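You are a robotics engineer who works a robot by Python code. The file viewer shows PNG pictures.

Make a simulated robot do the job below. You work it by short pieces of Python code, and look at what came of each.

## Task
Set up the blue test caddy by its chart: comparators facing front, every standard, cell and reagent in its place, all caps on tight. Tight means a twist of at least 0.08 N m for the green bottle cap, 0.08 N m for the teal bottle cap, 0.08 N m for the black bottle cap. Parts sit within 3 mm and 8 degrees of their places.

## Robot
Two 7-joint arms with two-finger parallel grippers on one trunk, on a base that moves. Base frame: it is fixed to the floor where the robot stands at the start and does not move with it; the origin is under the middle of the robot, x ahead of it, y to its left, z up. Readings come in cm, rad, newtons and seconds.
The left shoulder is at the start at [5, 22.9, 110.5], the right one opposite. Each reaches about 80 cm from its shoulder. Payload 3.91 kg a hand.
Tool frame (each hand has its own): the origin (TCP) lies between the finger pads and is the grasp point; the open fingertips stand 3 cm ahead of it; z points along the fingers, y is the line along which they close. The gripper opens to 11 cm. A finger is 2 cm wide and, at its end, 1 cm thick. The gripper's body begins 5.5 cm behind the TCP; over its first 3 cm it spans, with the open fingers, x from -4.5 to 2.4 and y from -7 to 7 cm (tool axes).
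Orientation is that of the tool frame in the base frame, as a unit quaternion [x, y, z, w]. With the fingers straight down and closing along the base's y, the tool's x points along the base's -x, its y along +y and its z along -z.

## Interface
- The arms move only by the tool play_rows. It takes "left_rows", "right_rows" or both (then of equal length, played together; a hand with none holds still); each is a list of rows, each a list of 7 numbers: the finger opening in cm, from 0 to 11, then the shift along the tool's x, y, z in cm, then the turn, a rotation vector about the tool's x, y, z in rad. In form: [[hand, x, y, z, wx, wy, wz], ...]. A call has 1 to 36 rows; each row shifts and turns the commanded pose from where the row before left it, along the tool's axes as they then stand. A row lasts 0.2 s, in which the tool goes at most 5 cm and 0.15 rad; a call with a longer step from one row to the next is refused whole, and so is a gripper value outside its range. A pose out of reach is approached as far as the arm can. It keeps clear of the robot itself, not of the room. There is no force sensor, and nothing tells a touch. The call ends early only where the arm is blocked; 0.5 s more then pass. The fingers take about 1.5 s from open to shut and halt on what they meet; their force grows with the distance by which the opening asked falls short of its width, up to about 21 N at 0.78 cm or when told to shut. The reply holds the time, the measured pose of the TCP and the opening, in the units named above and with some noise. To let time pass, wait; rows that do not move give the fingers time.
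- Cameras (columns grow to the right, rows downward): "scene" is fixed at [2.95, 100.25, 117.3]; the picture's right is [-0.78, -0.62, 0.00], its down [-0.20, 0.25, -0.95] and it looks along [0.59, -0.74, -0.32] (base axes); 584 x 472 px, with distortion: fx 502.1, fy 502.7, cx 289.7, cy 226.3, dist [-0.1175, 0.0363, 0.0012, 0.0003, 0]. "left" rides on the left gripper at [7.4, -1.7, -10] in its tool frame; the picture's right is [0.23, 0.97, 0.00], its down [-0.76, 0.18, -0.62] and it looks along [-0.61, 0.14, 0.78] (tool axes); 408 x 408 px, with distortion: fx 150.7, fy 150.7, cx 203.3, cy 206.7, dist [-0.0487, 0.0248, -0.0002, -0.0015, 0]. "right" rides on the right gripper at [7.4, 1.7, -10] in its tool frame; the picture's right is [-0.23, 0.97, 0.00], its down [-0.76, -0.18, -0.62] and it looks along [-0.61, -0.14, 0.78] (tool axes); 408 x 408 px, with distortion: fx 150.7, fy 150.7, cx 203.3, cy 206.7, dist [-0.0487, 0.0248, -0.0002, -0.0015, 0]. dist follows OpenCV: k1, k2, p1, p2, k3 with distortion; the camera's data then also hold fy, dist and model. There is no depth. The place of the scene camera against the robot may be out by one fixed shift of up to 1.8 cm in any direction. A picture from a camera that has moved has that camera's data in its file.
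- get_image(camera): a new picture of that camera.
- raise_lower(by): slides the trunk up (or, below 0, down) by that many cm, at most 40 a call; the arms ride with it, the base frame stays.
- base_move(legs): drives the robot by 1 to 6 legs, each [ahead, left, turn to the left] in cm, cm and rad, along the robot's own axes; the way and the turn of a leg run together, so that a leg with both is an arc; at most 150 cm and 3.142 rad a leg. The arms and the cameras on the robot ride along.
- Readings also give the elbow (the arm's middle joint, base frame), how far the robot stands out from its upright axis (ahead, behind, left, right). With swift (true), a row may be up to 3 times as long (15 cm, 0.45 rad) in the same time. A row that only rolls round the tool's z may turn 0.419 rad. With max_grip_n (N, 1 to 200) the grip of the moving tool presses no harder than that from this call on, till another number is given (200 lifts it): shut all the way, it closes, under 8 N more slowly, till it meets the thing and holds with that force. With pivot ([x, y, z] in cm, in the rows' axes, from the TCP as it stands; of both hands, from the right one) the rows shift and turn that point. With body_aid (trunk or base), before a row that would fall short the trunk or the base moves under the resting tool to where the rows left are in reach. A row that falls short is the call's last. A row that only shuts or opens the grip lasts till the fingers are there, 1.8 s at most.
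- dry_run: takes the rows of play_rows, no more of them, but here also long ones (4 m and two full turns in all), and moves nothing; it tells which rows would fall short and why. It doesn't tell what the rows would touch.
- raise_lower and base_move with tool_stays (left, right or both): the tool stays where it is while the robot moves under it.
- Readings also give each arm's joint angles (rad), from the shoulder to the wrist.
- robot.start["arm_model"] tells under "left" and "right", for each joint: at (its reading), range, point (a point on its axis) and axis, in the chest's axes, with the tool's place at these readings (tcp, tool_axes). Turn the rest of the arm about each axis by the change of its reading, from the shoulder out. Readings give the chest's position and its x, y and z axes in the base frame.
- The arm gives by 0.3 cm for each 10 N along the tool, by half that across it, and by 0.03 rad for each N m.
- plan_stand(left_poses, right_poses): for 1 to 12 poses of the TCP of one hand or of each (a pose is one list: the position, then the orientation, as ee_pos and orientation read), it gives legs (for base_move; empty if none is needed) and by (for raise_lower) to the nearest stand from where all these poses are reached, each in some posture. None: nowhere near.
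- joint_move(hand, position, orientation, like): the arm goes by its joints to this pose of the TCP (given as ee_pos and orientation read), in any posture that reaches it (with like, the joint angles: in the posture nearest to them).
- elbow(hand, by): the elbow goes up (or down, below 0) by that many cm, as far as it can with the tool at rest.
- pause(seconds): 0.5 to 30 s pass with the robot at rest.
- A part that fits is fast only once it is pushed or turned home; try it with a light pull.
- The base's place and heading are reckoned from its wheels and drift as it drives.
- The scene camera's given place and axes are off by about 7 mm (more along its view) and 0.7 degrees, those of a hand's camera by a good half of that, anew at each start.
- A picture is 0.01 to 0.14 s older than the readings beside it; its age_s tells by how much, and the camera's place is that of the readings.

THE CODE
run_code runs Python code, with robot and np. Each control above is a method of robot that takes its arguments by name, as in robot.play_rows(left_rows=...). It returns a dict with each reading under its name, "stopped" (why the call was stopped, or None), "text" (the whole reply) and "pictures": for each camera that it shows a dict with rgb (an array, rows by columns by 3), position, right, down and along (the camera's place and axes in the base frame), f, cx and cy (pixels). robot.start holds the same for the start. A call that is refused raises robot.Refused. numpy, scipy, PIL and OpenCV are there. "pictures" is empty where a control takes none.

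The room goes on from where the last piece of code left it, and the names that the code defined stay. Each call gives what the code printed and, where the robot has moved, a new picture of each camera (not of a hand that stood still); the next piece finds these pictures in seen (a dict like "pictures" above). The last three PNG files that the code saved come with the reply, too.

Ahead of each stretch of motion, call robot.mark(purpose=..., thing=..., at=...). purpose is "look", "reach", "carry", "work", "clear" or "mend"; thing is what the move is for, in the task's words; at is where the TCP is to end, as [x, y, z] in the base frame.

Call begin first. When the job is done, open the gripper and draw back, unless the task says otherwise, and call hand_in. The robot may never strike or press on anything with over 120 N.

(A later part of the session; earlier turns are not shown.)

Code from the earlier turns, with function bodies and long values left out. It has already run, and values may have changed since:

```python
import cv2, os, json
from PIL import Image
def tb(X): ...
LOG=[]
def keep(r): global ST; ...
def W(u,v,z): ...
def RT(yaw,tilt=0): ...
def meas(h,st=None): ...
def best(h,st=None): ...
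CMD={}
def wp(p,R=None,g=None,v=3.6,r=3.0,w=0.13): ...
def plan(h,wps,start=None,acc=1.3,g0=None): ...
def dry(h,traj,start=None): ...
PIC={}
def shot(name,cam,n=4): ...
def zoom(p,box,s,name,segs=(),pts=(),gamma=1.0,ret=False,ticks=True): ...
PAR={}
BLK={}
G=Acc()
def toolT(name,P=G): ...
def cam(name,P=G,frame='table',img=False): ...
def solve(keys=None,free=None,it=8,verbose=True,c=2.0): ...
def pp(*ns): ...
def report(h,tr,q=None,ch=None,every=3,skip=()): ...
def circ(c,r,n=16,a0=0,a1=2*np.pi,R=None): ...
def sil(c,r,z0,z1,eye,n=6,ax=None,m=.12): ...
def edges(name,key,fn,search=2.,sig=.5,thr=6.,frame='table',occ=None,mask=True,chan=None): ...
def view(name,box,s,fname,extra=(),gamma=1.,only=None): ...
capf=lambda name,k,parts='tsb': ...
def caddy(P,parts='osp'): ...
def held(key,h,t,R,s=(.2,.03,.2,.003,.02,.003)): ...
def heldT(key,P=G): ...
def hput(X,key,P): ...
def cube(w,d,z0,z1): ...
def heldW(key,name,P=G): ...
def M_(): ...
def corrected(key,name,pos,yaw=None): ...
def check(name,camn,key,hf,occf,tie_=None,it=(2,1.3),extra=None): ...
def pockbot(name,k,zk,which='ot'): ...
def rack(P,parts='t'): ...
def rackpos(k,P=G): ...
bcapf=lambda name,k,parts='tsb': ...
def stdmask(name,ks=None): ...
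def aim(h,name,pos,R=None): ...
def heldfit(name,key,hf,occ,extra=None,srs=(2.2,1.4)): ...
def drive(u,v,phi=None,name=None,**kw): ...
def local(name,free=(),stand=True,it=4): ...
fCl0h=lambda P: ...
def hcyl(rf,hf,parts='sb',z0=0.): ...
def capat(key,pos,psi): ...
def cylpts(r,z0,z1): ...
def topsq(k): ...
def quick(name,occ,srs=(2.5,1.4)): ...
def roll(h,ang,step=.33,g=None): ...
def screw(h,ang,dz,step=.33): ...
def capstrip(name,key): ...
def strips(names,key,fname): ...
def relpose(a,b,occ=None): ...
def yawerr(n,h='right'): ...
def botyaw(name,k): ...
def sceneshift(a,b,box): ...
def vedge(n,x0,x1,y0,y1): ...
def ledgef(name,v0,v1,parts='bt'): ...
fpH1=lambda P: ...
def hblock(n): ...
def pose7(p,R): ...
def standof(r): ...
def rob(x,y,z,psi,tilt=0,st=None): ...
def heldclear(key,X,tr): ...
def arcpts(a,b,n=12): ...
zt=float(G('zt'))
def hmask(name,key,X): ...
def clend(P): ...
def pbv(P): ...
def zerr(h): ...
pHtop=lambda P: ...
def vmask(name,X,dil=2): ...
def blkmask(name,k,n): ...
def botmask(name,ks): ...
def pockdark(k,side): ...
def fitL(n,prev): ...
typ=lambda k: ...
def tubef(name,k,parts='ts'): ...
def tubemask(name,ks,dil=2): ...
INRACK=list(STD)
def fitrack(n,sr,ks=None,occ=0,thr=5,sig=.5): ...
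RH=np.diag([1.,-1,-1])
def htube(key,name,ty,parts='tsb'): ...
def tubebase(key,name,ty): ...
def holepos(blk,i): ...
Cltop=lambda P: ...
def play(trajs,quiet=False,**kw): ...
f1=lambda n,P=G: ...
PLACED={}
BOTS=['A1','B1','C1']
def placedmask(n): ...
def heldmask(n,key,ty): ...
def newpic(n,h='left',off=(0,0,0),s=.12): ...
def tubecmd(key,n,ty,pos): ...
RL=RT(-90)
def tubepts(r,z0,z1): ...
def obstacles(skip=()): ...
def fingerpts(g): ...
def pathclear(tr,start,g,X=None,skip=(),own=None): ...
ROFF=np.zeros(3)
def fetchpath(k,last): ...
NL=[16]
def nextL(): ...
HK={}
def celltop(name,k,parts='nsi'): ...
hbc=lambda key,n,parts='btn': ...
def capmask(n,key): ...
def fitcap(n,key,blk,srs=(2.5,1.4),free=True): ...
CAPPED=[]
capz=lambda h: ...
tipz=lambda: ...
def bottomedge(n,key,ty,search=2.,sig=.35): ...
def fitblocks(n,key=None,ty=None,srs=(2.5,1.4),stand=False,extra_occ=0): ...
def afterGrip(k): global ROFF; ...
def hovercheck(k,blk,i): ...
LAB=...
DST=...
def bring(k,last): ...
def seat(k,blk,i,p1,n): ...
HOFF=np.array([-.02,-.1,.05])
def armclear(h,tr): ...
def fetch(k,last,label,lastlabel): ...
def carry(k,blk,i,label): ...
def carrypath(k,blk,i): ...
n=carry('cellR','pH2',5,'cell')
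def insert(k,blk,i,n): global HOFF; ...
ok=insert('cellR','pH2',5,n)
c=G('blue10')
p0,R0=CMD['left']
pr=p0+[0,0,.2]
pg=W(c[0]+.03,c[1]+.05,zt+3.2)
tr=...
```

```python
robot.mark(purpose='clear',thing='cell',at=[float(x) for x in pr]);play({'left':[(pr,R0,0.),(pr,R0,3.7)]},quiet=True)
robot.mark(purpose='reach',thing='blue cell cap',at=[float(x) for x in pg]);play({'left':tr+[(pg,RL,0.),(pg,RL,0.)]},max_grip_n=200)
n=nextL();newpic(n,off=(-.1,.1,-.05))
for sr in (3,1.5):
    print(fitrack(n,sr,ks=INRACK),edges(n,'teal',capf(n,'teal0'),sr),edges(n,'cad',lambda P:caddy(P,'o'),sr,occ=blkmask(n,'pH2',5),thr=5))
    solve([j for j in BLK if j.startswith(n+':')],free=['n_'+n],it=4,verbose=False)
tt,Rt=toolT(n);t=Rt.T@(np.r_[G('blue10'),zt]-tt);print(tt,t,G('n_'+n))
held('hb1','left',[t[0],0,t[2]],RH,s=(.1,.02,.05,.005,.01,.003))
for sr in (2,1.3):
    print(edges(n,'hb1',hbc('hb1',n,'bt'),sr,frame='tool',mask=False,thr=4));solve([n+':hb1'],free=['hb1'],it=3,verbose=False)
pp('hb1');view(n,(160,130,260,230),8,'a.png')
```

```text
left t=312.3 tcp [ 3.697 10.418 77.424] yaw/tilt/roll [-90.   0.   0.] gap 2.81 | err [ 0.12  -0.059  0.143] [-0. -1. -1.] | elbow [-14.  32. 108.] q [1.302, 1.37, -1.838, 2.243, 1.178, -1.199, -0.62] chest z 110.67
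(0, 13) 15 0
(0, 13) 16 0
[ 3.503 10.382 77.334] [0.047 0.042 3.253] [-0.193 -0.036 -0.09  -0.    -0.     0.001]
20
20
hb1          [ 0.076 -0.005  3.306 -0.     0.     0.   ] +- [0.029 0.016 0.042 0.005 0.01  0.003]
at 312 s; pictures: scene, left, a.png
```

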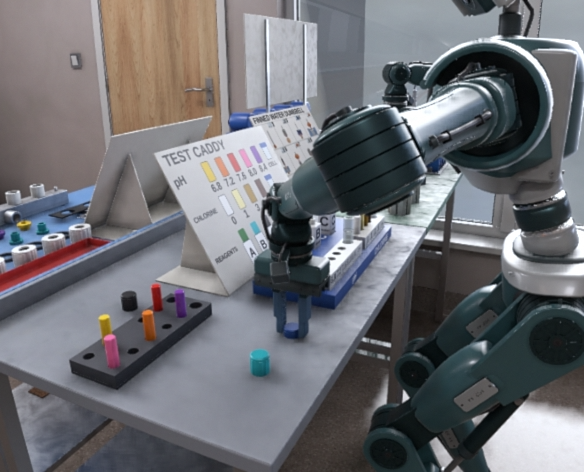

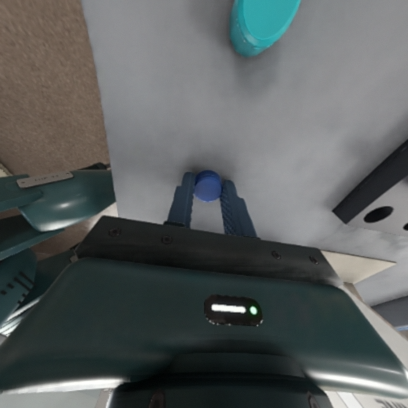

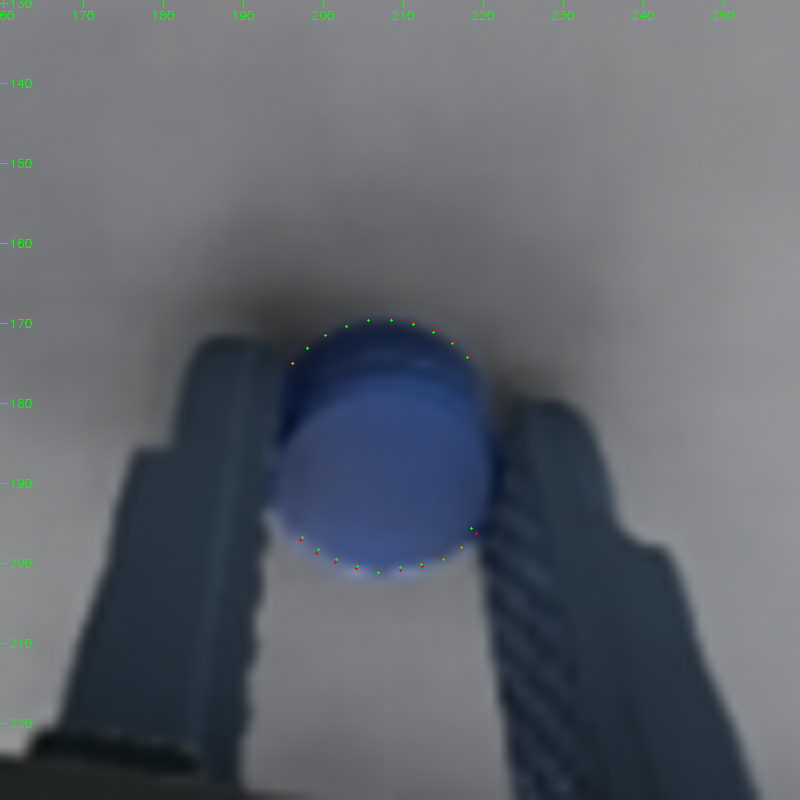

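```python
held('hb1','left',[.047,0,3.26],RH,s=(.06,.02,.05,.003,.005,.003))
for sr in (2,1.3):
    edges(n,'hb1',hbc('hb1',n,'b'),sr,frame='tool',mask=False,thr=4);solve([n+':hb1'],free=['hb1'],it=3,verbose=False)
pp('hb1');t,_=heldT('hb1');tg=np.array([4.08,-19.36,85.1]);p0=CMD['left'][0]
ph=W(*(tg+[0,-t[0],1.0+t[2]]-HOFF))
tr=plan('left',[wp(p0+[0,0,6],RL,0.,v=2.4,r=3),wp(W(4,-8,90),RL,v=4.4,r=5),wp(ph+[0,0,1.2],RL,v=4,r=1.2),wp(ph,RL,v=1.2)])
print(pathclear(tr[:-3],p0,2.8,hput(tubepts(1.41,0,1.4),'hb1',G)),armclear('left',tr))
robot.mark(purpose='carry',thing='blue cell cap',at=[float(x) for x in ph-[0,0,2]])
play({'left':tr+[tr[-1]]*3})
n=nextL();newpic(n,off=(-.1,.05,0))
def fitcap(n,key,blk,srs=(2.5,1.4),free=True,parts='b'):
    for sr in srs:
        cm=capmask(n,key);o=cm|botmask(n,BOTS)
        for k,(b_,i,ty) in PLACED.items(): o=o|vmask(n,tubepts(G(ty)[0]+(.33 if k in CAPPED else 0),0,f1('L'+ty)-2.35)+holepos(b_,i),1)
        c=[edges(n,'cad',lambda P:caddy(P,'o'),sr,occ=o|blkmask(n,'pH2',5)|blkmask(n,'Cl2',4),thr=5),edges(n,'Cl',Cltop,sr,occ=o),edges(n,'pH',pHtop,sr,occ=o),
           edges(n,key,hbc(key,n,parts),min(sr,2),frame='tool',mask=False,thr=4)]
        ks=[k for k in BLK if k.startswith(n+':')]
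        solve(ks,free=['n_'+n]+([key] if free else []),it=4,verbose=False)
    b,Rb=heldW(key,n);print(n,c,[round(float(np.sqrt(np.mean(BLK[k](G)**2))),1) for k in ks],'fix',G('n_'+n)[:3],'held',G(key),'cap base',b,np.degrees(Rb[:2,2]));return b
b=fitcap(n,'hb1','pH2');print(b-tg)
Hp=holepos('pH2',5);cc=np.r_[tg[:2],Hp[2]]
X=np.concatenate([circ(cc+[0,0,z],1.09,24) for z in (0,2.5)]+[sil(cc,1.09,0,5.3,cam(n)['position'],12)])
view(n,(180,130,235,210),12,'a.png',extra=[(X,'table')])
```

```text
hb1          [ 0.065 -0.009  3.273 -0.    -0.    -0.   ] +- [0.027 0.017 0.047 0.003 0.005 0.003]
(1.82, 'held', 'cellR', 9) ((13.4, 'grip/chart'), np.float64(0.0))
left t=315.6 tcp [  4.243 -19.357  89.396] yaw/tilt/roll [-90.   0.   0.] gap 2.81 | err [ 0.119 -0.028  0.108] [-0. -0. -1.] | elbow [  8.  10. 110.] q [1.553, 0.339, -1.637, 2.121, 1.518, -1.518, 0.209] chest z 110.75
L35 [24, 6, 75, 9] [0.7, 0.4, 0.4, 0.3] fix [-0.195 -0.046 -0.023] held [ 0.043 -0.004  3.263 -0.    -0.    -0.   ] cap base [  4.048 -19.36   86.11 ] [-0.08   0.009]
[-0.032 -0.     1.01 ]
at 316 s; pictures: scene, left, a.png
```

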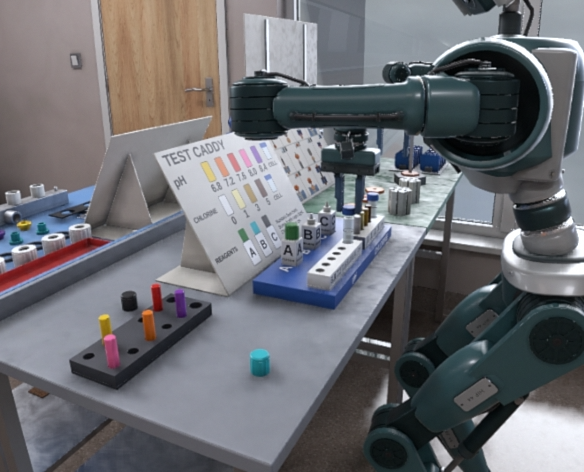

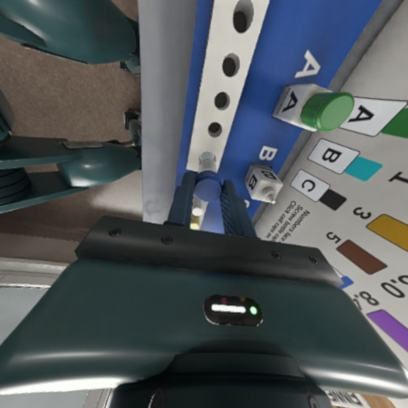

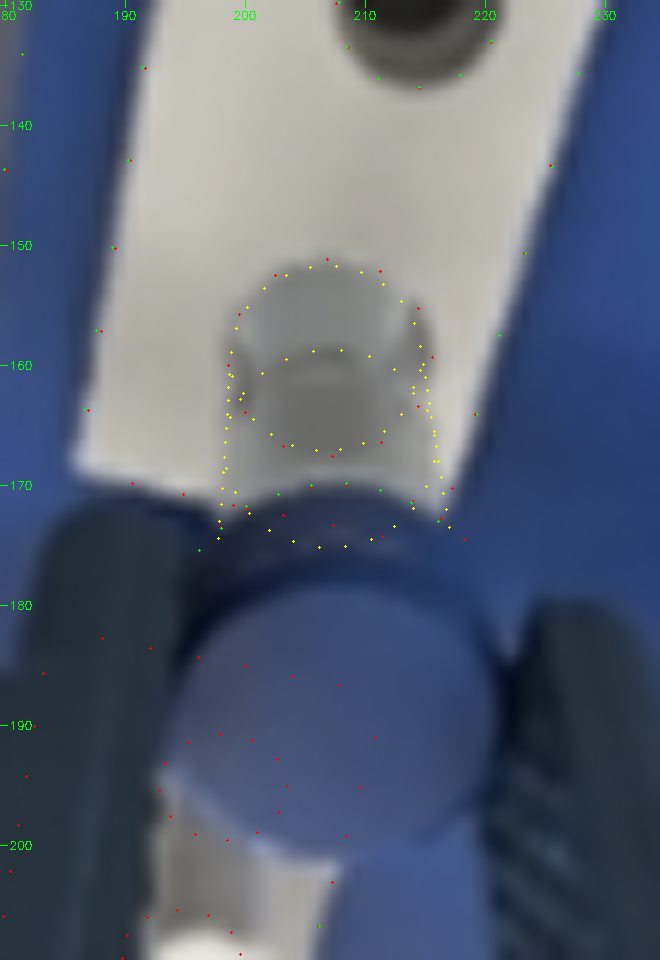

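```python
p1,_=corrected('hb1',n,tg+[0,0,.4]);z0=best('left')[0][2]-heldW('hb1',n)[0][2];e0=zerr('left')
play({'left':[(p1,RL,0.),(p1-[0,0,.35],RL,0.),(p1-[0,0,.7],RL,0.),(p1-[0,0,1.],RL,0.)]},quiet=True);e=zerr('left');print('on',capz('left'),e,e0)
if e<e0+.2:
    robot.mark(purpose='work',thing='blue cell cap',at=[float(x) for x in p1-[0,0,1.45]])
    play({'left':[(p1-[0,0,d],RL,0.) for d in (1.35,1.7,2.05,2.05,2.05)]},quiet=True);print('pressed',capz('left'),zerr('left'),ST['left_finger_gap'])
    m1=nextL();newpic(m1,off=G('n_'+n)[:3]);shot('S21','scene',6)
    pu=p1-[0,0,.7]
    play({'left':[(p1-[0,0,1.5],RL,0.),(p1-[0,0,1.05],RL,0.),(pu,RL,0.),(pu,RL,0.),(pu,RL,0.)]},quiet=True);print('pulled',capz('left'),zerr('left'))
    m2=nextL();newpic(m2,off=G('n_'+n)[:3]);shot('S22','scene',6)
    bx=(180,140,235,210);a=[zoom(PIC[k],bx,10,None,gamma=1.) for k in (m1,m2)]
    bs=(330,195,370,251);s=[cv2.resize(zoom(PIC[k],bs,12,None),(550,700)) for k in ('S21','S22')]
    Image.fromarray(np.vstack([np.hstack(a),np.hstack(s)])).save('a.png')
```

```text
on 84.56869477625696 0.17683937292144947 0.10814459666448784
pressed 84.06010901750537 0.7182536141698534 2.81
pulled 84.77748502588719 0.08562962255167861
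at 319 s; pictures: scene, left, a.png
```

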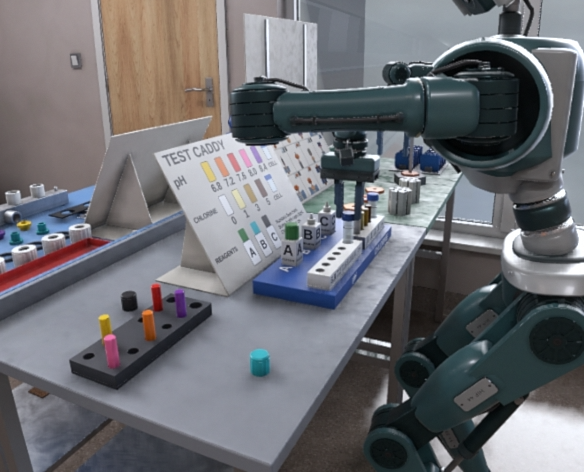

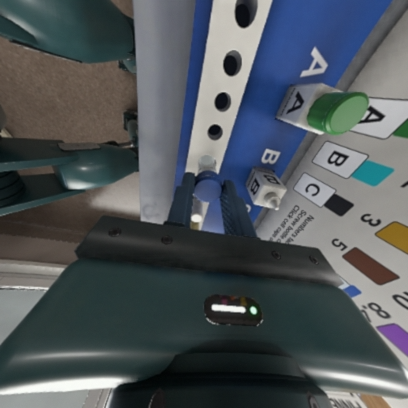

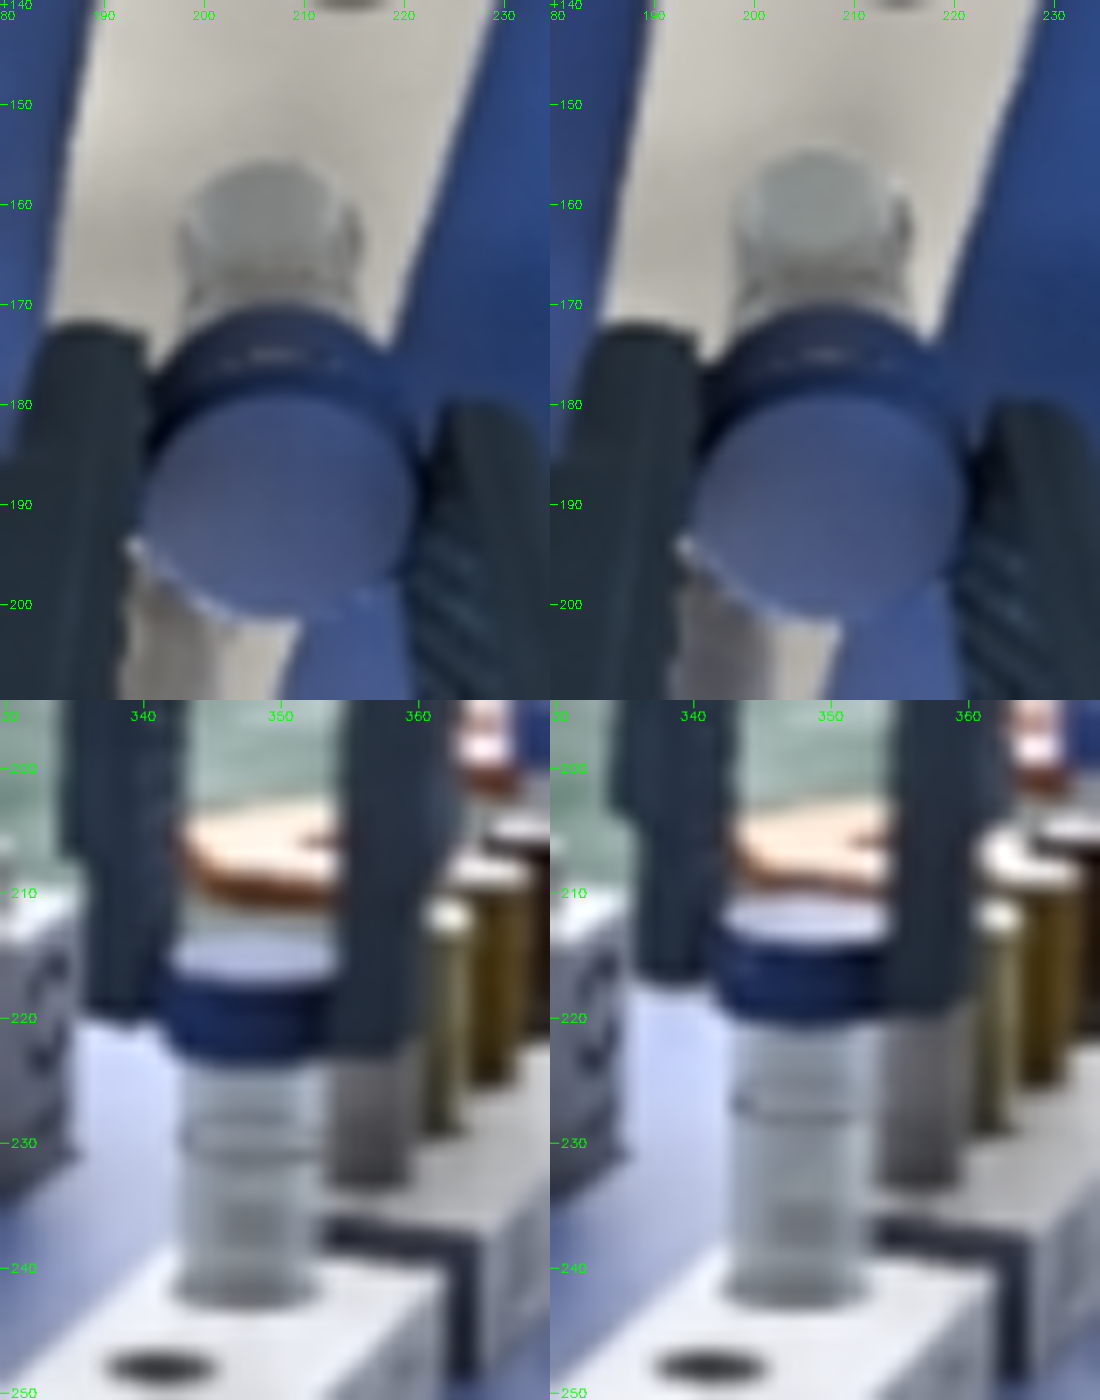

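```python
play({'left':[(p1-[0,0,1.1],RL,0.),(p1-[0,0,1.45],RL,0.),(p1-[0,0,1.62],RL,0.)]},quiet=True);print('set back',capz('left'),zerr('left'))
CAPPED.append('cellR');LAB['capR']='blue cell cap'
def fetchpath(k,last):
    p0,R0=CMD['left'];t0=tb(p0);ty=typ(k);c=G('p_'+k);zg=zt+G(ty)[1]-(.8 if ty=='cell' else 0.)
    pg=W(*(np.r_[c,zg]-ROFF));go=G(ty)[0]*2+1.7;gl=4.2 if last=='capR' else G(typ(last))[0]*2+1.5;pr=p0+[0,0,.15]
    zs=max(87.,zg+5.5);up=1.6 if last=='capR' else 3.6
    w=[wp(pr+M_()@[0,1.2,up],RL,gl,v=2.6,r=2.5)]
    if t0[1]<-9: w.append(wp(W(6,-1,max(zs+1,t0[2]+up)),RL,go,v=4.4,r=9))
    elif t0[1]<-4: w.append(wp(W(6,1,max(zs+1,t0[2]+up)),RL,go,v=4.4,r=6))
    w+=[wp(pg+[0,0,zs-zg],RL,go,v=4.4,r=2.6),wp(pg,RL,v=2.)]
    tr=plan('left',w,start=(pr,R0),g0=gl)
    return [(pr,R0,0.),(pr,R0,gl)],tr,pg,go
def fetch(k,last,label,lastlabel):
    rel,tr,pg,go=fetchpath(k,last);cl=pathclear(tr,rel[0][0],go,skip=['cellR' if last=='capR' else last]);ac,e=armclear('left',tr);print('clear',cl,ac,'ik',e)
    assert cl[0]>.6 and e<.02 and ac[0]>1.5
    robot.mark(purpose='clear',thing=lastlabel,at=[float(x) for x in rel[0][0]])
    play({'left':rel},quiet=True)
    robot.mark(purpose='reach',thing=label,at=[float(x) for x in pg])
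    play({'left':tr+[(pg,RL,0.),(pg,RL,0.)]},max_grip_n=12)
    return afterGrip(k)
def afterGrip(k):
    global ROFF
    n=nextL();newpic(n,off=(-.2,.15,-.1));ty=typ(k)
    for sr in (3,1.5):
        c=fitrack(n,sr,ks=INRACK) if len(INRACK)>1 else (0,edges(n,'rack',rack,sr,occ=tubemask(n,INRACK),thr=4));BLK.pop(n+':t_'+k,None)
        edges(n,'black',capf(n,'black0'),sr,occ=tubemask(n,INRACK));edges(n,'teal',capf(n,'teal0'),sr)
        solve([j for j in BLK if j.startswith(n+':')],free=['n_'+n],it=4,verbose=False)
    tt,Rt=toolT(n);t=Rt.T@(np.r_[G('p_'+k),zt+G(ty)[1]]-tt);key='h_'+k;HK[k]=key
    held(key,'left',[t[0],0,t[2]],RH,s=(.07,.015,.04,.002,.004,.001))
    ROFF=.5*ROFF+.5*(tt-tb(CMD['left'][0]));print(n,c,'fix',G('n_'+n)[:3],'sd',PAR['n_'+n]['sd'][:3],'ROFF',ROFF,'expected top',t);INRACK.remove(k)
    return n
n=bring('purple','capR')
```

```text
set back 84.10187489991569 0.33001949658017793
clear (0.77, 'hand', 'purple', 13) (7.3, 'grip/chart') ik 0.0
left t=325.7 tcp [21.379 15.996 81.021] yaw/tilt/roll [-90.1   0.1  -0. ] gap 1.49 | err [-0.004 -0.055  0.171] [-1.  0. -2.] | elbow [ -5.  28. 108.] q [1.463, 1.061, -1.749, 1.552, 1.522, -1.297, -1.073] chest z 110.43
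L38 (51, 23) fix [-0.075  0.086 -0.031] sd [0.008 0.006 0.013] ROFF [-0.091  0.037  0.05 ] expected top [ 0.012 -0.025  0.178]
clear (1.66, 'hand', 'cellR', 13) (6.3, 'grip/chart') lift 4.8 ik 0.0 rows 15
left t=329.4 tcp [  4.228 -15.371  86.791] yaw/tilt/roll [-90.1   0.   -0. ] gap 1.49 | err [ 0.066 -0.021  0.117] [-1. -0. -1.] | elbow [  7.  14. 108.] q [1.52, 0.478, -1.688, 2.199, 1.45, -1.484, 0.154] chest z 110.39
L39 edges [26, 0, 78, 9] rms [1.1, 0.4, 0.7] fix [-0.059 -0.018 -0.043]
bottom - hole [0.046 0.033 0.533] held [-0.006 -0.009  0.184  0.001 -0.     0.   ]
at 329 s; pictures: scene, left, b.png
```

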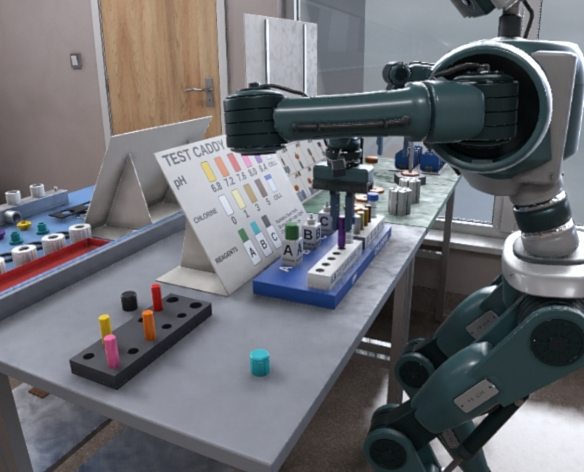

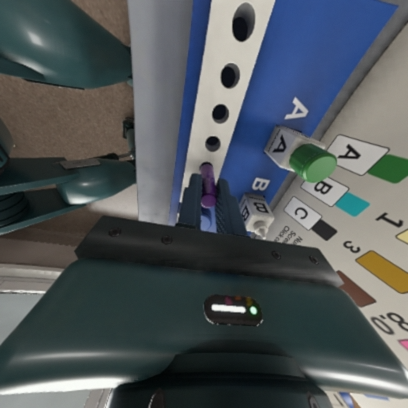

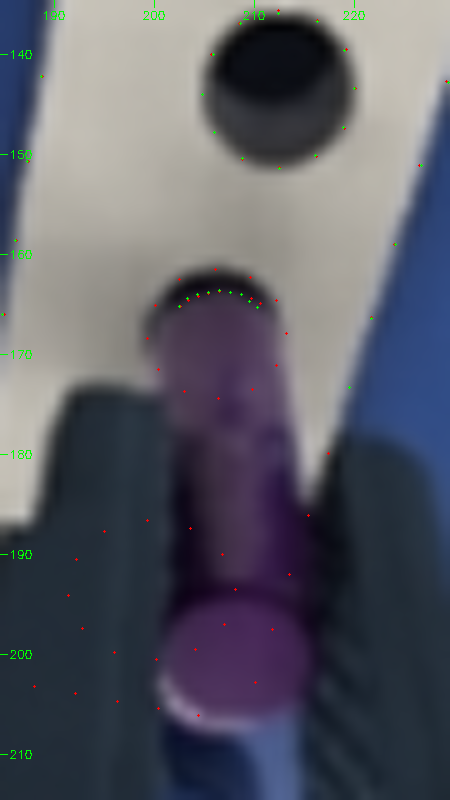

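```python
ks=[k for k in BLK if k.split(':')[0] in ('L32','L33','L35','L39') and k.split(':')[1] in ('cad','pH')]
solve(ks,free=['pH2','n_L32','n_L33','n_L35','n_L39'],it=4);pp('pH2')
print(tubebase('h_purple',n,'std')[0]-holepos('pH2',4))
def insert(k,blk,i,n):
    global HOFF
    HOFF=.5*HOFF+.5*(toolT(n)[0]-tb(PIC[n]['cmd']['left'][0]))
    return seat(k,blk,i,tubecmd(HK[k],n,typ(k),holepos(blk,i)+[-.015,.01,.35])[0],n)
ok=insert('purple',*DST['purple'],n);print(ok)
if ok: n=bring('pink','purple')
```

```text
rms 0.35 worst [('L33:cad', 0.4), ('L32:cad', 0.4), ('L39:cad', 0.4), ('L33:pH', 0.3), ('L35:pH', 0.3), ('L35:cad', 0.3), ('L39:pH', 0.3), ('L32:pH', 0.3)]
pH2          [  3.772 -11.425  -0.002] +- [0.008 0.048 0.001]
[0.059 0.034 0.528]
entry err 0.17 before 0.12
left t=331.5 tcp [  4.196 -15.378  83.977] yaw/tilt/roll [-90.1   0.   -0. ] gap 1.49 | err [ 0.108 -0.005  0.311] [-1. -0. -2.] | elbow [  7.  14. 107.] q [1.464, 0.471, -1.738, 2.18, 1.367, -1.45, 0.154] chest z 110.4
L40 edges [23, 0, 68] rms [0.4, 0.3] fix [-0.053 -0.064 -0.104]
bottom - hole [-0.046 -0.011 -2.341] z err 0.31
True
clear (0.79, 'hand', 'pink', 15) (11.4, 'grip/chart') ik 0.0
left t=337.7 tcp [21.584 31.959 80.867] yaw/tilt/roll [-90.1   0.1   0.1] gap 1.53 | err [ 0.145 -0.107  0.105] [-2. -2. -2.] | elbow [ -7.  29. 108.] q [1.4, 1.148, -1.691, 1.131, 1.627, -1.29, -1.599] chest z 110.77
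L41 (3, 20) fix [-0.248  0.155 -0.165] sd [0.02  0.018 0.025] ROFF [-0.097  0.042 -0.005] expected top [-0.011  0.011 -0.11 ]
clear (1.46, 'hand', 'purple', 17) (11.4, 'grip/chart') lift 4.8 ik 0.0 rows 18
left t=342.0 tcp [  4.16  -12.408  86.387] yaw/tilt/roll [-90.1   0.1   0.1] gap 1.53 | err [ 0.002 -0.056 -0.007] [-2. -2. -2.] | elbow [  5.  18. 109.] q [1.522, 0.588, -1.716, 2.257, 1.428, -1.463, 0.103] chest z 110.51
L42 edges [37, 0, 66, 9] rms [0.8, 0.4, 0.4] fix [ 0.057  0.002 -0.02 ]
bottom - hole [ 0.039 -0.002  0.441] held [-0.011 -0.007 -0.105  0.001  0.    -0.   ]
at 342 s; pictures: scene, left, a.png, b.png
```

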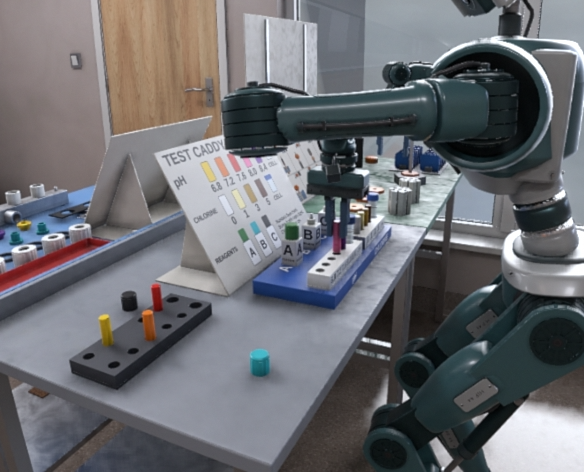

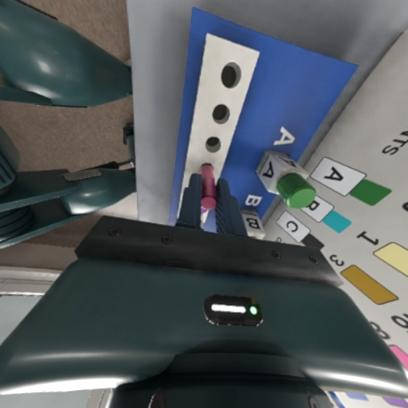

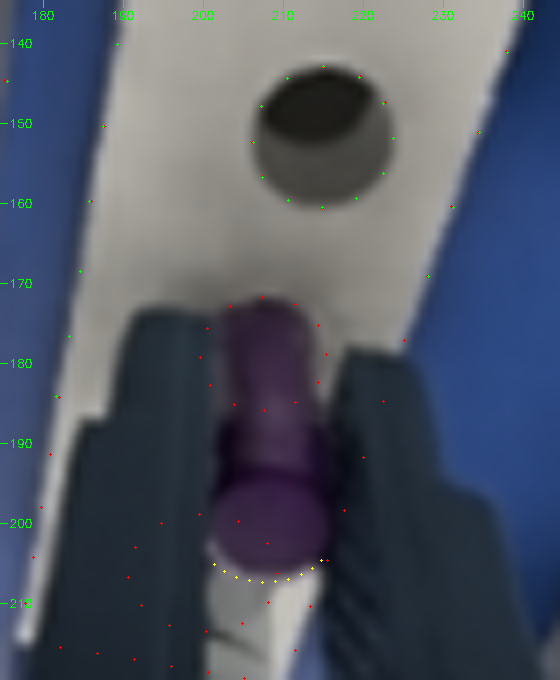

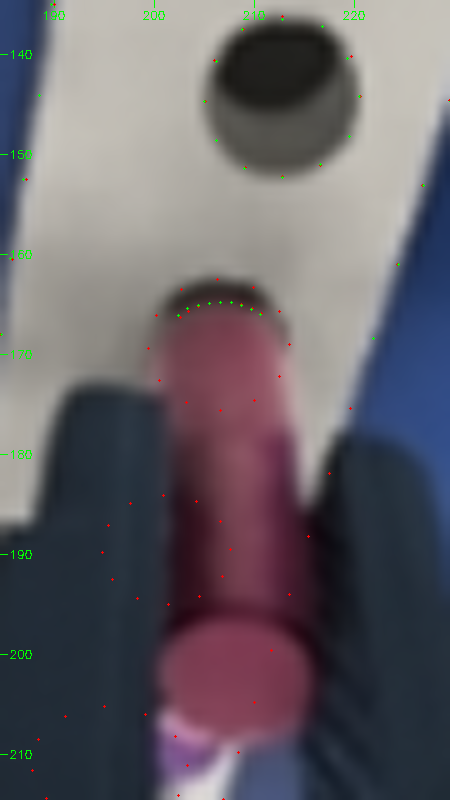

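```python
ks=[k for k in BLK if k.split(':')[0] in ('L32','L33','L35','L39','L42') and k.split(':')[1] in ('cad','pH')]
solve(ks,free=['pH2','n_L32','n_L33','n_L35','n_L39','n_L42'],it=4);pp('pH2')
print(tubebase('h_pink',n,'std')[0]-holepos('pH2',3))
ok=insert('pink',*DST['pink'],n);print(ok)
if ok: n=bring('red','pink')
```

```text
rms 0.35 worst [('L42:cad', 0.4), ('L32:cad', 0.4), ('L33:cad', 0.4), ('L39:cad', 0.4), ('L33:pH', 0.3), ('L35:pH', 0.3), ('L35:cad', 0.3), ('L39:pH', 0.3)]
pH2          [  3.769 -11.481  -0.002] +- [0.007 0.012 0.001]
[0.039 0.013 0.474]
entry err -0.03 before -0.01
left t=344.0 tcp [  4.013 -12.331  83.657] yaw/tilt/roll [-90.1   0.2   0.1] gap 1.53 | err [-0.091  0.023  0.217] [-2. -3. -2.] | elbow [  5.  17. 107.] q [1.464, 0.583, -1.763, 2.238, 1.342, -1.429, 0.103] chest z 110.53
L43 edges [33, 0, 64] rms [0.8, 0.3] fix [ 0.098 -0.078  0.013]
bottom - hole [-0.07   0.055 -2.257] z err 0.22
True
clear (0.78, 'hand', 'red', 13) (4.8, 'grip/chart') ik 0.0
left t=349.4 tcp [26.353 15.886 80.752] yaw/tilt/roll [-90.1   0.1   0.2] gap 1.55 | err [ 0.009 -0.122 -0.065] [-0. -4. -2.] | elbow [ -1.  25. 108.] q [1.45, 0.911, -1.735, 1.3, 1.567, -1.297, -1.18] chest z 110.53
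L44 (26, 30) fix [-0.108  0.181 -0.034] sd [0.009 0.007 0.017] ROFF [-0.098  0.051 -0.052] expected top [-0.017  0.003 -0.095]
clear (1.47, 'hand', 'pink', 14) (6.0, 'grip/chart') lift 4.8 ik 0.0 rows 15
left t=353.1 tcp [ 4.153 -9.496 86.432] yaw/tilt/roll [-90.    0.1   0.1] gap 1.54 | err [ 0.01  -0.119 -0.013] [-2. -2.  0.] | elbow [  3.  20. 110.] q [1.546, 0.7, -1.742, 2.306, 1.429, -1.443, 0.042] chest z 110.42
L45 edges [34, 0, 49, 9] rms [0.7, 0.4, 0.3] fix [ 0.032 -0.009 -0.091]
bottom - hole [ 0.002 -0.043  0.4  ] held [-0.007 -0.004 -0.09   0.     0.    -0.   ]
at 353 s; pictures: scene, left, a.png, b.png
```

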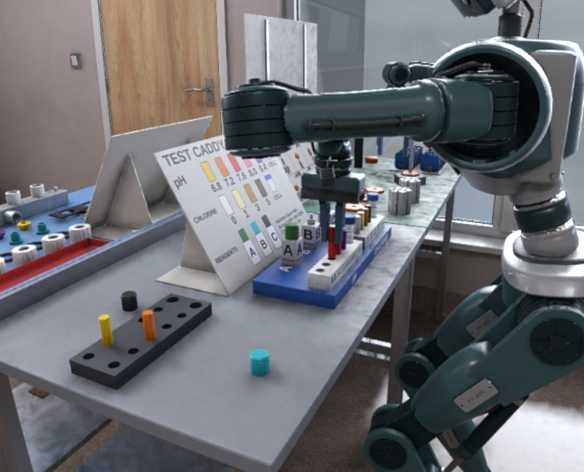

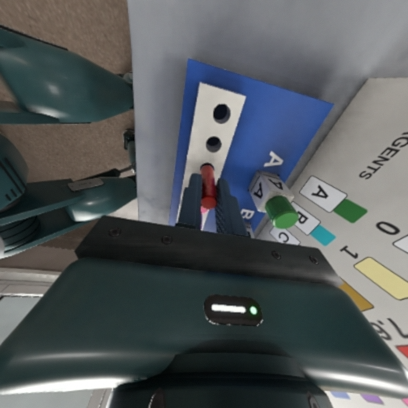

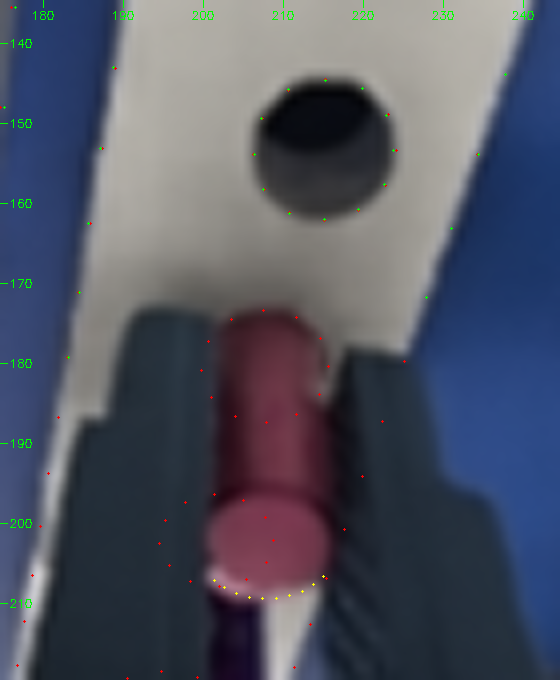

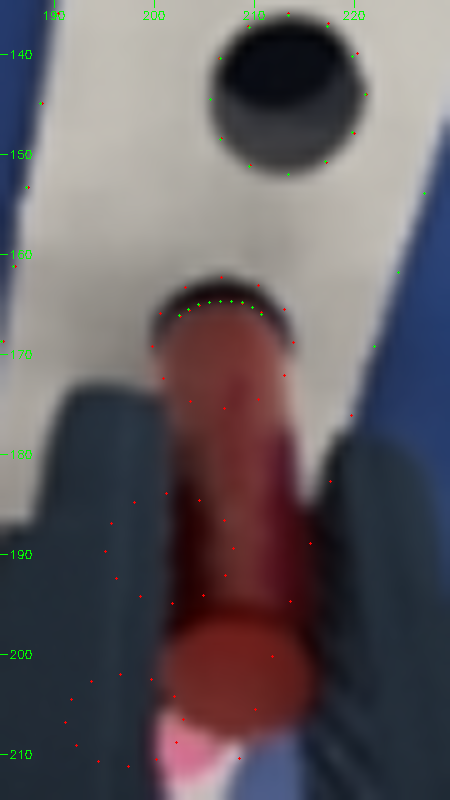

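```python
def insert(k,blk,i,n):
    global HOFF
    HOFF=.5*HOFF+.5*(toolT(n)[0]-tb(PIC[n]['cmd']['left'][0]))
    ks=[n+':cad',n+':pH'];solve(ks,free=['pH2','n_'+n],it=4,verbose=False);print('pH2',G('pH2'),'offset',tubebase(HK[k],n,'std')[0]-holepos(blk,i))
    return seat(k,blk,i,tubecmd(HK[k],n,typ(k),holepos(blk,i)+[0,0,.35])[0],n)
PAR['pH2']['m'][:]=G('pH2');PAR['pH2']['s'][:]=[.04,.04,.003]
ok=insert('red',*DST['red'],n);print(ok)
if ok: n=bring('orange','red')
```

```text
pH2 [  3.733 -11.499  -0.002] offset [ 0.01  -0.036  0.412]
entry err 0.09 before -0.01
left t=355.1 tcp [ 4.206 -9.455 83.646] yaw/tilt/roll [-90.    0.1   0.1] gap 1.54 | err [ 0.073 -0.115  0.094] [-2. -2. -0.] | elbow [  4.  20. 108.] q [1.487, 0.693, -1.787, 2.283, 1.342, -1.408, 0.04] chest z 110.42
L46 edges [32, 0, 47] rms [0.5, 0.3] fix [-0.052 -0.026  0.032]
bottom - hole [ 0.012 -0.003 -2.262] z err 0.09
True
clear (0.78, 'hand', 'orange', 13) (9.9, 'grip/chart') ik 0.0
left t=361.0 tcp [21.534 23.901 80.948] yaw/tilt/roll [-90.1   0.1   0.2] gap 1.51 | err [ 0.096 -0.116  0.085] [ 0. -4. -2.] | elbow [ -7.  29. 108.] q [1.442, 1.136, -1.738, 1.386, 1.569, -1.276, -1.323] chest z 110.84
L47 (22, 32) fix [-0.252  0.177 -0.121] sd [0.011 0.007 0.013] ROFF [-0.127  0.056 -0.044] expected top [-0.01   0.058  0.015]
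clear (1.48, 'hand', 'red', 14) (10.6, 'grip/chart') lift 4.8 ik 0.0 rows 15
left t=364.7 tcp [ 4.102 -6.602 86.692] yaw/tilt/roll [-90.1   0.1   0.2] gap 1.51 | err [-0.008 -0.23   0.065] [-0. -3. -2.] | elbow [  1.  23. 109.] q [1.52, 0.819, -1.726, 2.347, 1.408, -1.457, -0.037] chest z 110.86
L48 edges [30, 0, 34, 9] rms [0.7, 0.4, 0.4] fix [-0.036 -0.012 -0.114]
bottom - hole [-0.065 -0.103  0.528] held [ 0.025  0.001  0.02  -0.     0.001  0.   ]
at 365 s; pictures: scene, left, a.png, b.png
```

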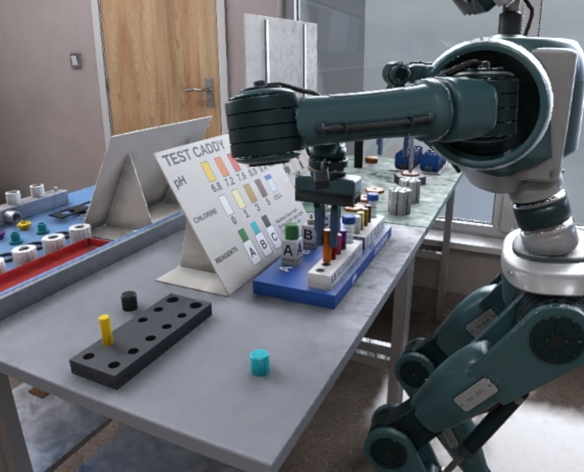

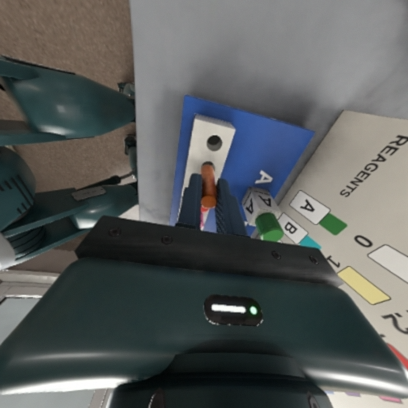

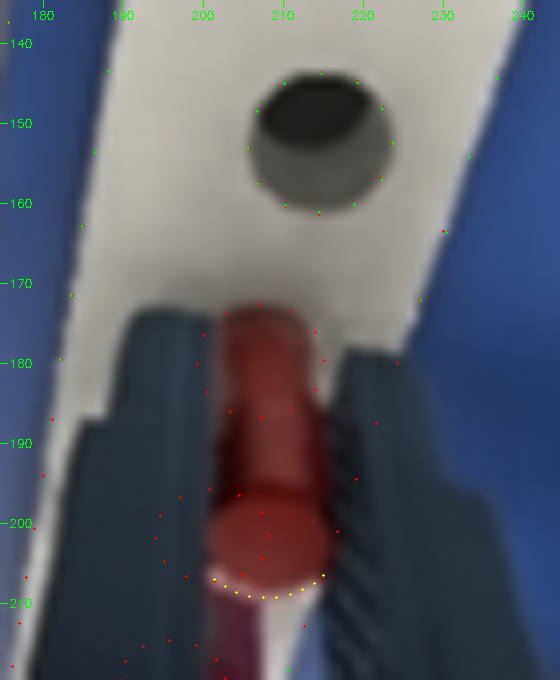

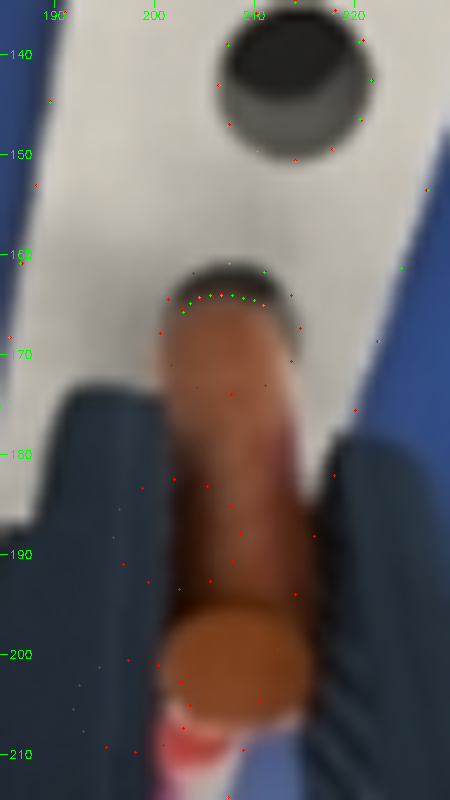

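```python
def insert(k,blk,i,n):
    global HOFF
    HOFF=.5*HOFF+.5*(toolT(n)[0]-tb(PIC[n]['cmd']['left'][0]))
    ks=[n+':cad',n+':pH'];solve(ks,free=['pH2','n_'+n],it=4,verbose=False);d=tubebase(HK[k],n,'std')[0]-holepos(blk,i);print('pH2',G('pH2'),'offset',d)
    return seat(k,blk,i,tubecmd(HK[k],n,typ(k),holepos(blk,i)+[.35*d[0],.1*d[1],.35])[0],n)
ok=insert('orange',*DST['orange'],n);print(ok)
if ok: n=bring('yellow','orange')
```

```text
pH2 [  3.742 -11.542  -0.002] offset [-0.07  -0.084  0.549]
entry err -0.03 before 0.07
left t=366.8 tcp [ 4.159 -6.47  83.802] yaw/tilt/roll [-90.2   0.1   0.1] gap 1.51 | err [ 0.003 -0.173  0.203] [-1. -2. -3.] | elbow [  1.  23. 108.] q [1.473, 0.813, -1.778, 2.323, 1.328, -1.415, -0.042] chest z 110.45
L49 edges [28, 0, 29] rms [0.7, 0.3] fix [-0.055 -0.012 -0.066]
bottom - hole [-0.045  0.073 -2.314] z err 0.2
True
clear (0.75, 'hand', 'yellow', 14) (9.8, 'grip/chart') ik 0.0
left t=372.4 tcp [26.635 27.876 80.894] yaw/tilt/roll [-90.1   0.1   0.2] gap 1.54 | err [ 0.161 -0.112  0.038] [-1. -3. -2.] | elbow [ -2.  26. 107.] q [1.429, 0.965, -1.717, 0.984, 1.653, -1.304, -1.564] chest z 110.5
L50 (0, 27) fix [-0.347  0.252 -0.083] sd [0.014 0.015 0.03 ] ROFF [-0.156  0.098 -0.044] expected top [-0.083  0.058  0.   ]
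clear (1.63, 'hand', 'orange', 14) (8.9, 'grip/chart') lift 4.8 ik 0.0 rows 15
left t=376.1 tcp [ 4.079 -3.388 86.636] yaw/tilt/roll [-90.1   0.   -0.1] gap 1.54 | err [-0.087 -0.122  0.016] [-1.  1. -2.] | elbow [ -2.  26. 110.] q [1.541, 0.946, -1.752, 2.374, 1.412, -1.44, -0.138] chest z 110.77
L51 edges [27, 0, 14, 9] rms [0.4, 0.3, 0.3] fix [-0.006 -0.03  -0.038]
bottom - hole [-0.092  0.051  0.566] held [-0.054  0.003  0.002 -0.     0.001  0.   ]
at 376 s; pictures: scene, left, a.png, b.png
```

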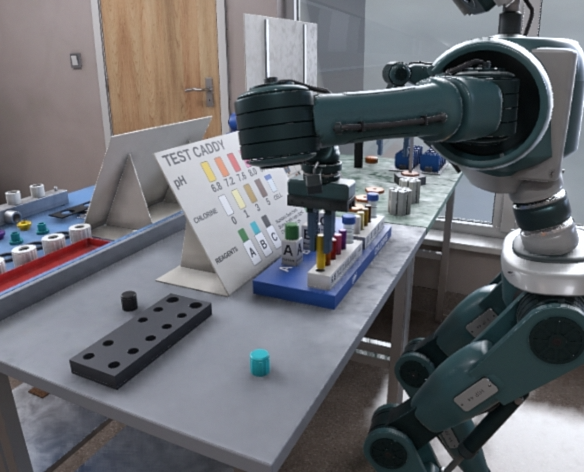

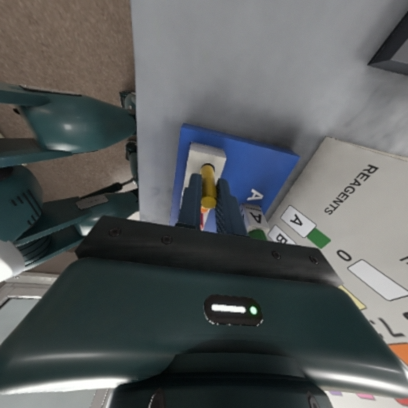

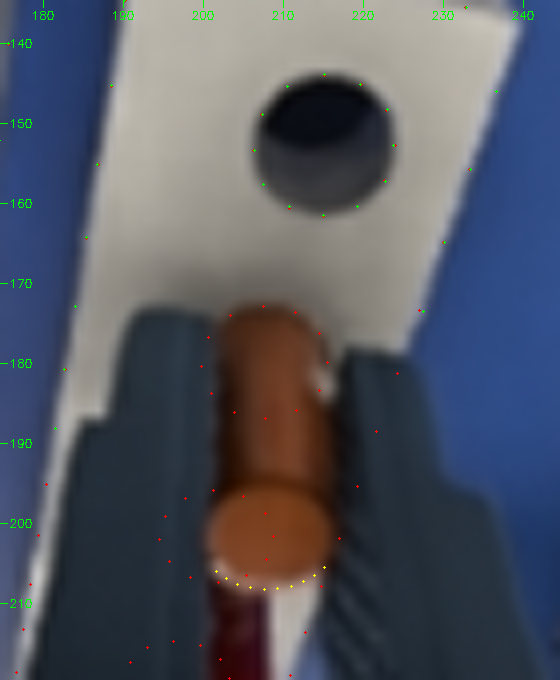

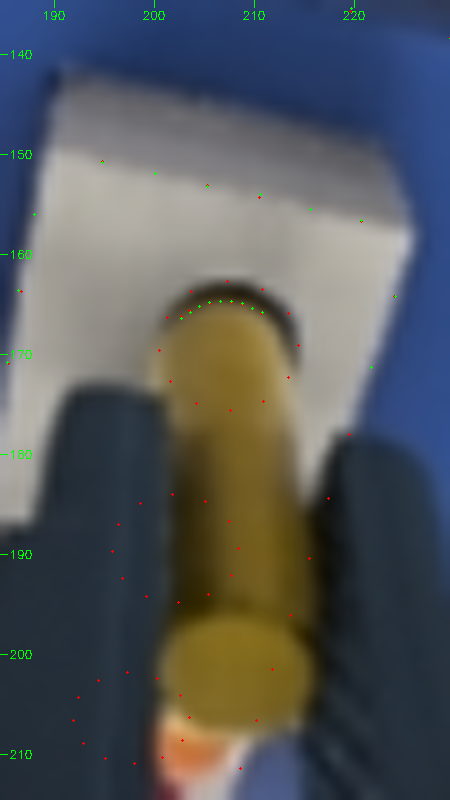

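```python
def insert(k,blk,i,n):
    ks=[n+':cad',n+':pH'];solve(ks,free=['pH2','n_'+n],it=4,verbose=False);d=tubebase(HK[k],n,'std')[0]-holepos(blk,i);print('pH2',G('pH2'),'offset',d)
    return seat(k,blk,i,tubecmd(HK[k],n,typ(k),holepos(blk,i)+[.2*d[0],.1*d[1],.35])[0],n)
ok=insert('yellow',*DST['yellow'],n);print(ok)
for s in LOG:
    if 76<s['clock']<117: print(s['clock'],tb(meas('right',s)[0])[2].round(2),s['right_finger_gap'],s['right_joint angles'][6])
```

```text
pH2 [  3.75  -11.515  -0.001] offset [-0.094  0.033  0.558]
entry err 0.03 before 0.02
left t=378.1 tcp [ 4.274 -3.422 83.748] yaw/tilt/roll [-90.2   0.2   0. ] gap 1.54 | err [ 0.033 -0.126  0.165] [-3. -2. -3.] | elbow [ -1.  26. 108.] q [1.473, 0.932, -1.792, 2.342, 1.316, -1.395, -0.14] chest z 110.78
L52 edges [26, 0, 7] rms [0.2, 0.9] fix [-0.078 -0.02  -0.039]
bottom - hole [ 0.037 -0.015 -2.323] z err 0.17
True
78.3 89.83 2.69 -2.854
79.9 86.32 2.69 -2.847
82.6 86.24 2.69 0.295
84.7 86.19 2.66 2.887
85.3 86.03 4.18 2.89
89.1 86.03 2.71 -0.234
90.4 85.99 2.71 0.552
92.7 85.87 2.71 2.854
93.5 85.82 4.2 2.852
97.7 85.8 2.75 -1.562
99.7 85.66 2.75 0.649
101.2 85.61 2.75 1.546
102.9 85.55 2.69 2.84
104.1 85.5 4.19 2.84
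107.3 85.59 2.71 0.747
109.3 85.54 2.76 2.58
113.9 106.02 5.15 0.681
at 378 s; pictures: scene, left, a.png
```

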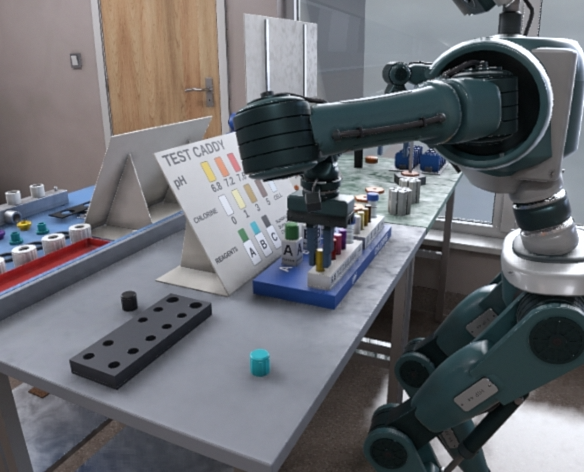

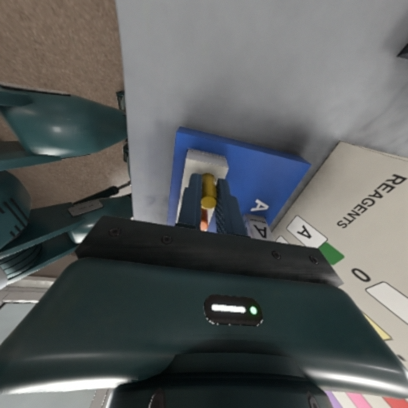

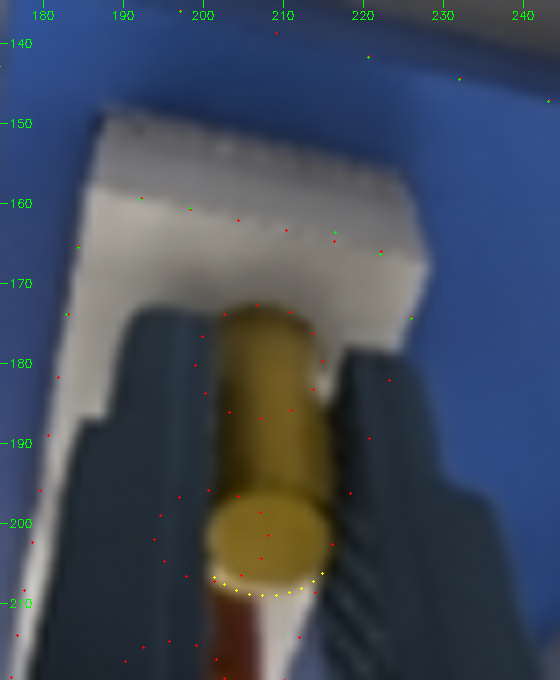

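```python
c=G('teal0');p0,R0=CMD['left'];pr=p0+[0,0,.15];Rg=RT(-20);pg=W(c[0]+.08,c[1],zt+3.47)
trT=plan('left',[wp(pr+M_()@[0,1.5,3.],R0,3.1,v=2.6,r=2.),wp(W(3.7,18,85),RT(-30),4.8,v=4.,r=4,w=.145),wp(pg+[0,0,4],Rg,v=3,r=2,w=.145),wp(pg,Rg,v=1.5)],start=(pr,R0),g0=3.1)
q=report('left',trT,every=3);print(pathclear(trT,pr,3.1,skip=['yellow']));print(dry('left',[(pr,R0,3.1)]+trT))
b=G('B1');ph=W(b[0],b[1],89.4)
tr2=plan('left',[wp(pg+[0,0,7],RT(-14),0.,v=2.5,r=4,w=.145),wp(W(10,-4,91),RT(40),v=4.,r=6,w=.145),wp(ph+[0,0,1.4],RT(78),r=1.2,w=.145),wp(ph,RT(78),v=1.2)],start=(pg,Rg))
q=report('left',tr2,q,every=3);print(len(tr2),pathclear(tr2[:-3],pg,2.7,tubepts(1.4,-3.5,-.8)*[1,1,-1]))
```

```text
2 [ 4.2  0.1 86.6] [ 1.539  1.082 -1.755  2.382  1.406 -1.436 -0.16 ] 0.0 (16.5, 'grip/chart') [ -5.  28. 110.]
  5 [ 4.   8.  85.9] [ 1.529  1.371 -1.77   2.36   1.393 -1.409 -0.052] 0.0 (16.2, 'grip/chart') [-14.  32. 110.]
  8 [ 3.8 15.9 85.1] [ 1.52   1.588 -1.777  2.256  1.407 -1.372  0.045] 0.0 (21.8, 'grip/chart') [-20.  33. 110.]
  11 [ 3.6 21.4 81. ] [ 1.459  1.647 -1.85   2.105  1.372 -1.233  0.129] 0.0 (21.6, 'grip/chart') [-22.  33. 110.]
  14 [ 3.6 21.6 77.6] [ 1.405  1.599 -1.913  2.052  1.324 -1.123  0.155] 0.0 (20.2, 'grip/chart') [-21.  33. 110.]
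  min clearance (15.6, 'grip/chart') max err 0.0
(1.15, 'hand', 'blocks', 0)
every row is in reach
  2 [ 3.7 21.4 82.4] [ 1.484  1.663 -1.825  2.12   1.395 -1.278  0.206] 0.0 (21.8, 'grip/chart') [-23.  33. 110.]
  5 [ 5.6 13.5 86.6] [ 1.553  1.486 -1.749  2.244  1.447 -1.419  0.818] 0.0 (17.8, 'grip/chart') [-17.  33. 110.]
  8 [ 8.4  2.6 89.3] [ 1.595  1.112 -1.69   2.245  1.518 -1.488  1.587] 0.0 (14.5, 'grip/chart') [ -6.  29. 111.]
  11 [10.7 -8.1 90.9] [ 1.612  0.723 -1.647  2.101  1.573 -1.513  2.23 ] 0.0 (12.2, 'grip/chart') [  3.  21. 112.]
  14 [ 12.6 -18.1  90.8] [ 1.601  0.379 -1.635  1.865  1.583 -1.512  2.729] 0.0 (10.7, 'grip/chart') [  8.  12. 112.]
  17 [ 13.1 -21.   89.4] [ 1.576  0.282 -1.652  1.776  1.56  -1.491  2.851] 0.0 (9.8, 'grip/chart') [  9.   9. 111.]
  min clearance (9.8, 'grip/chart') max err 0.0
18 (2.0, 'held', 'B1', 14)
at 378 s; pictures: scene
```

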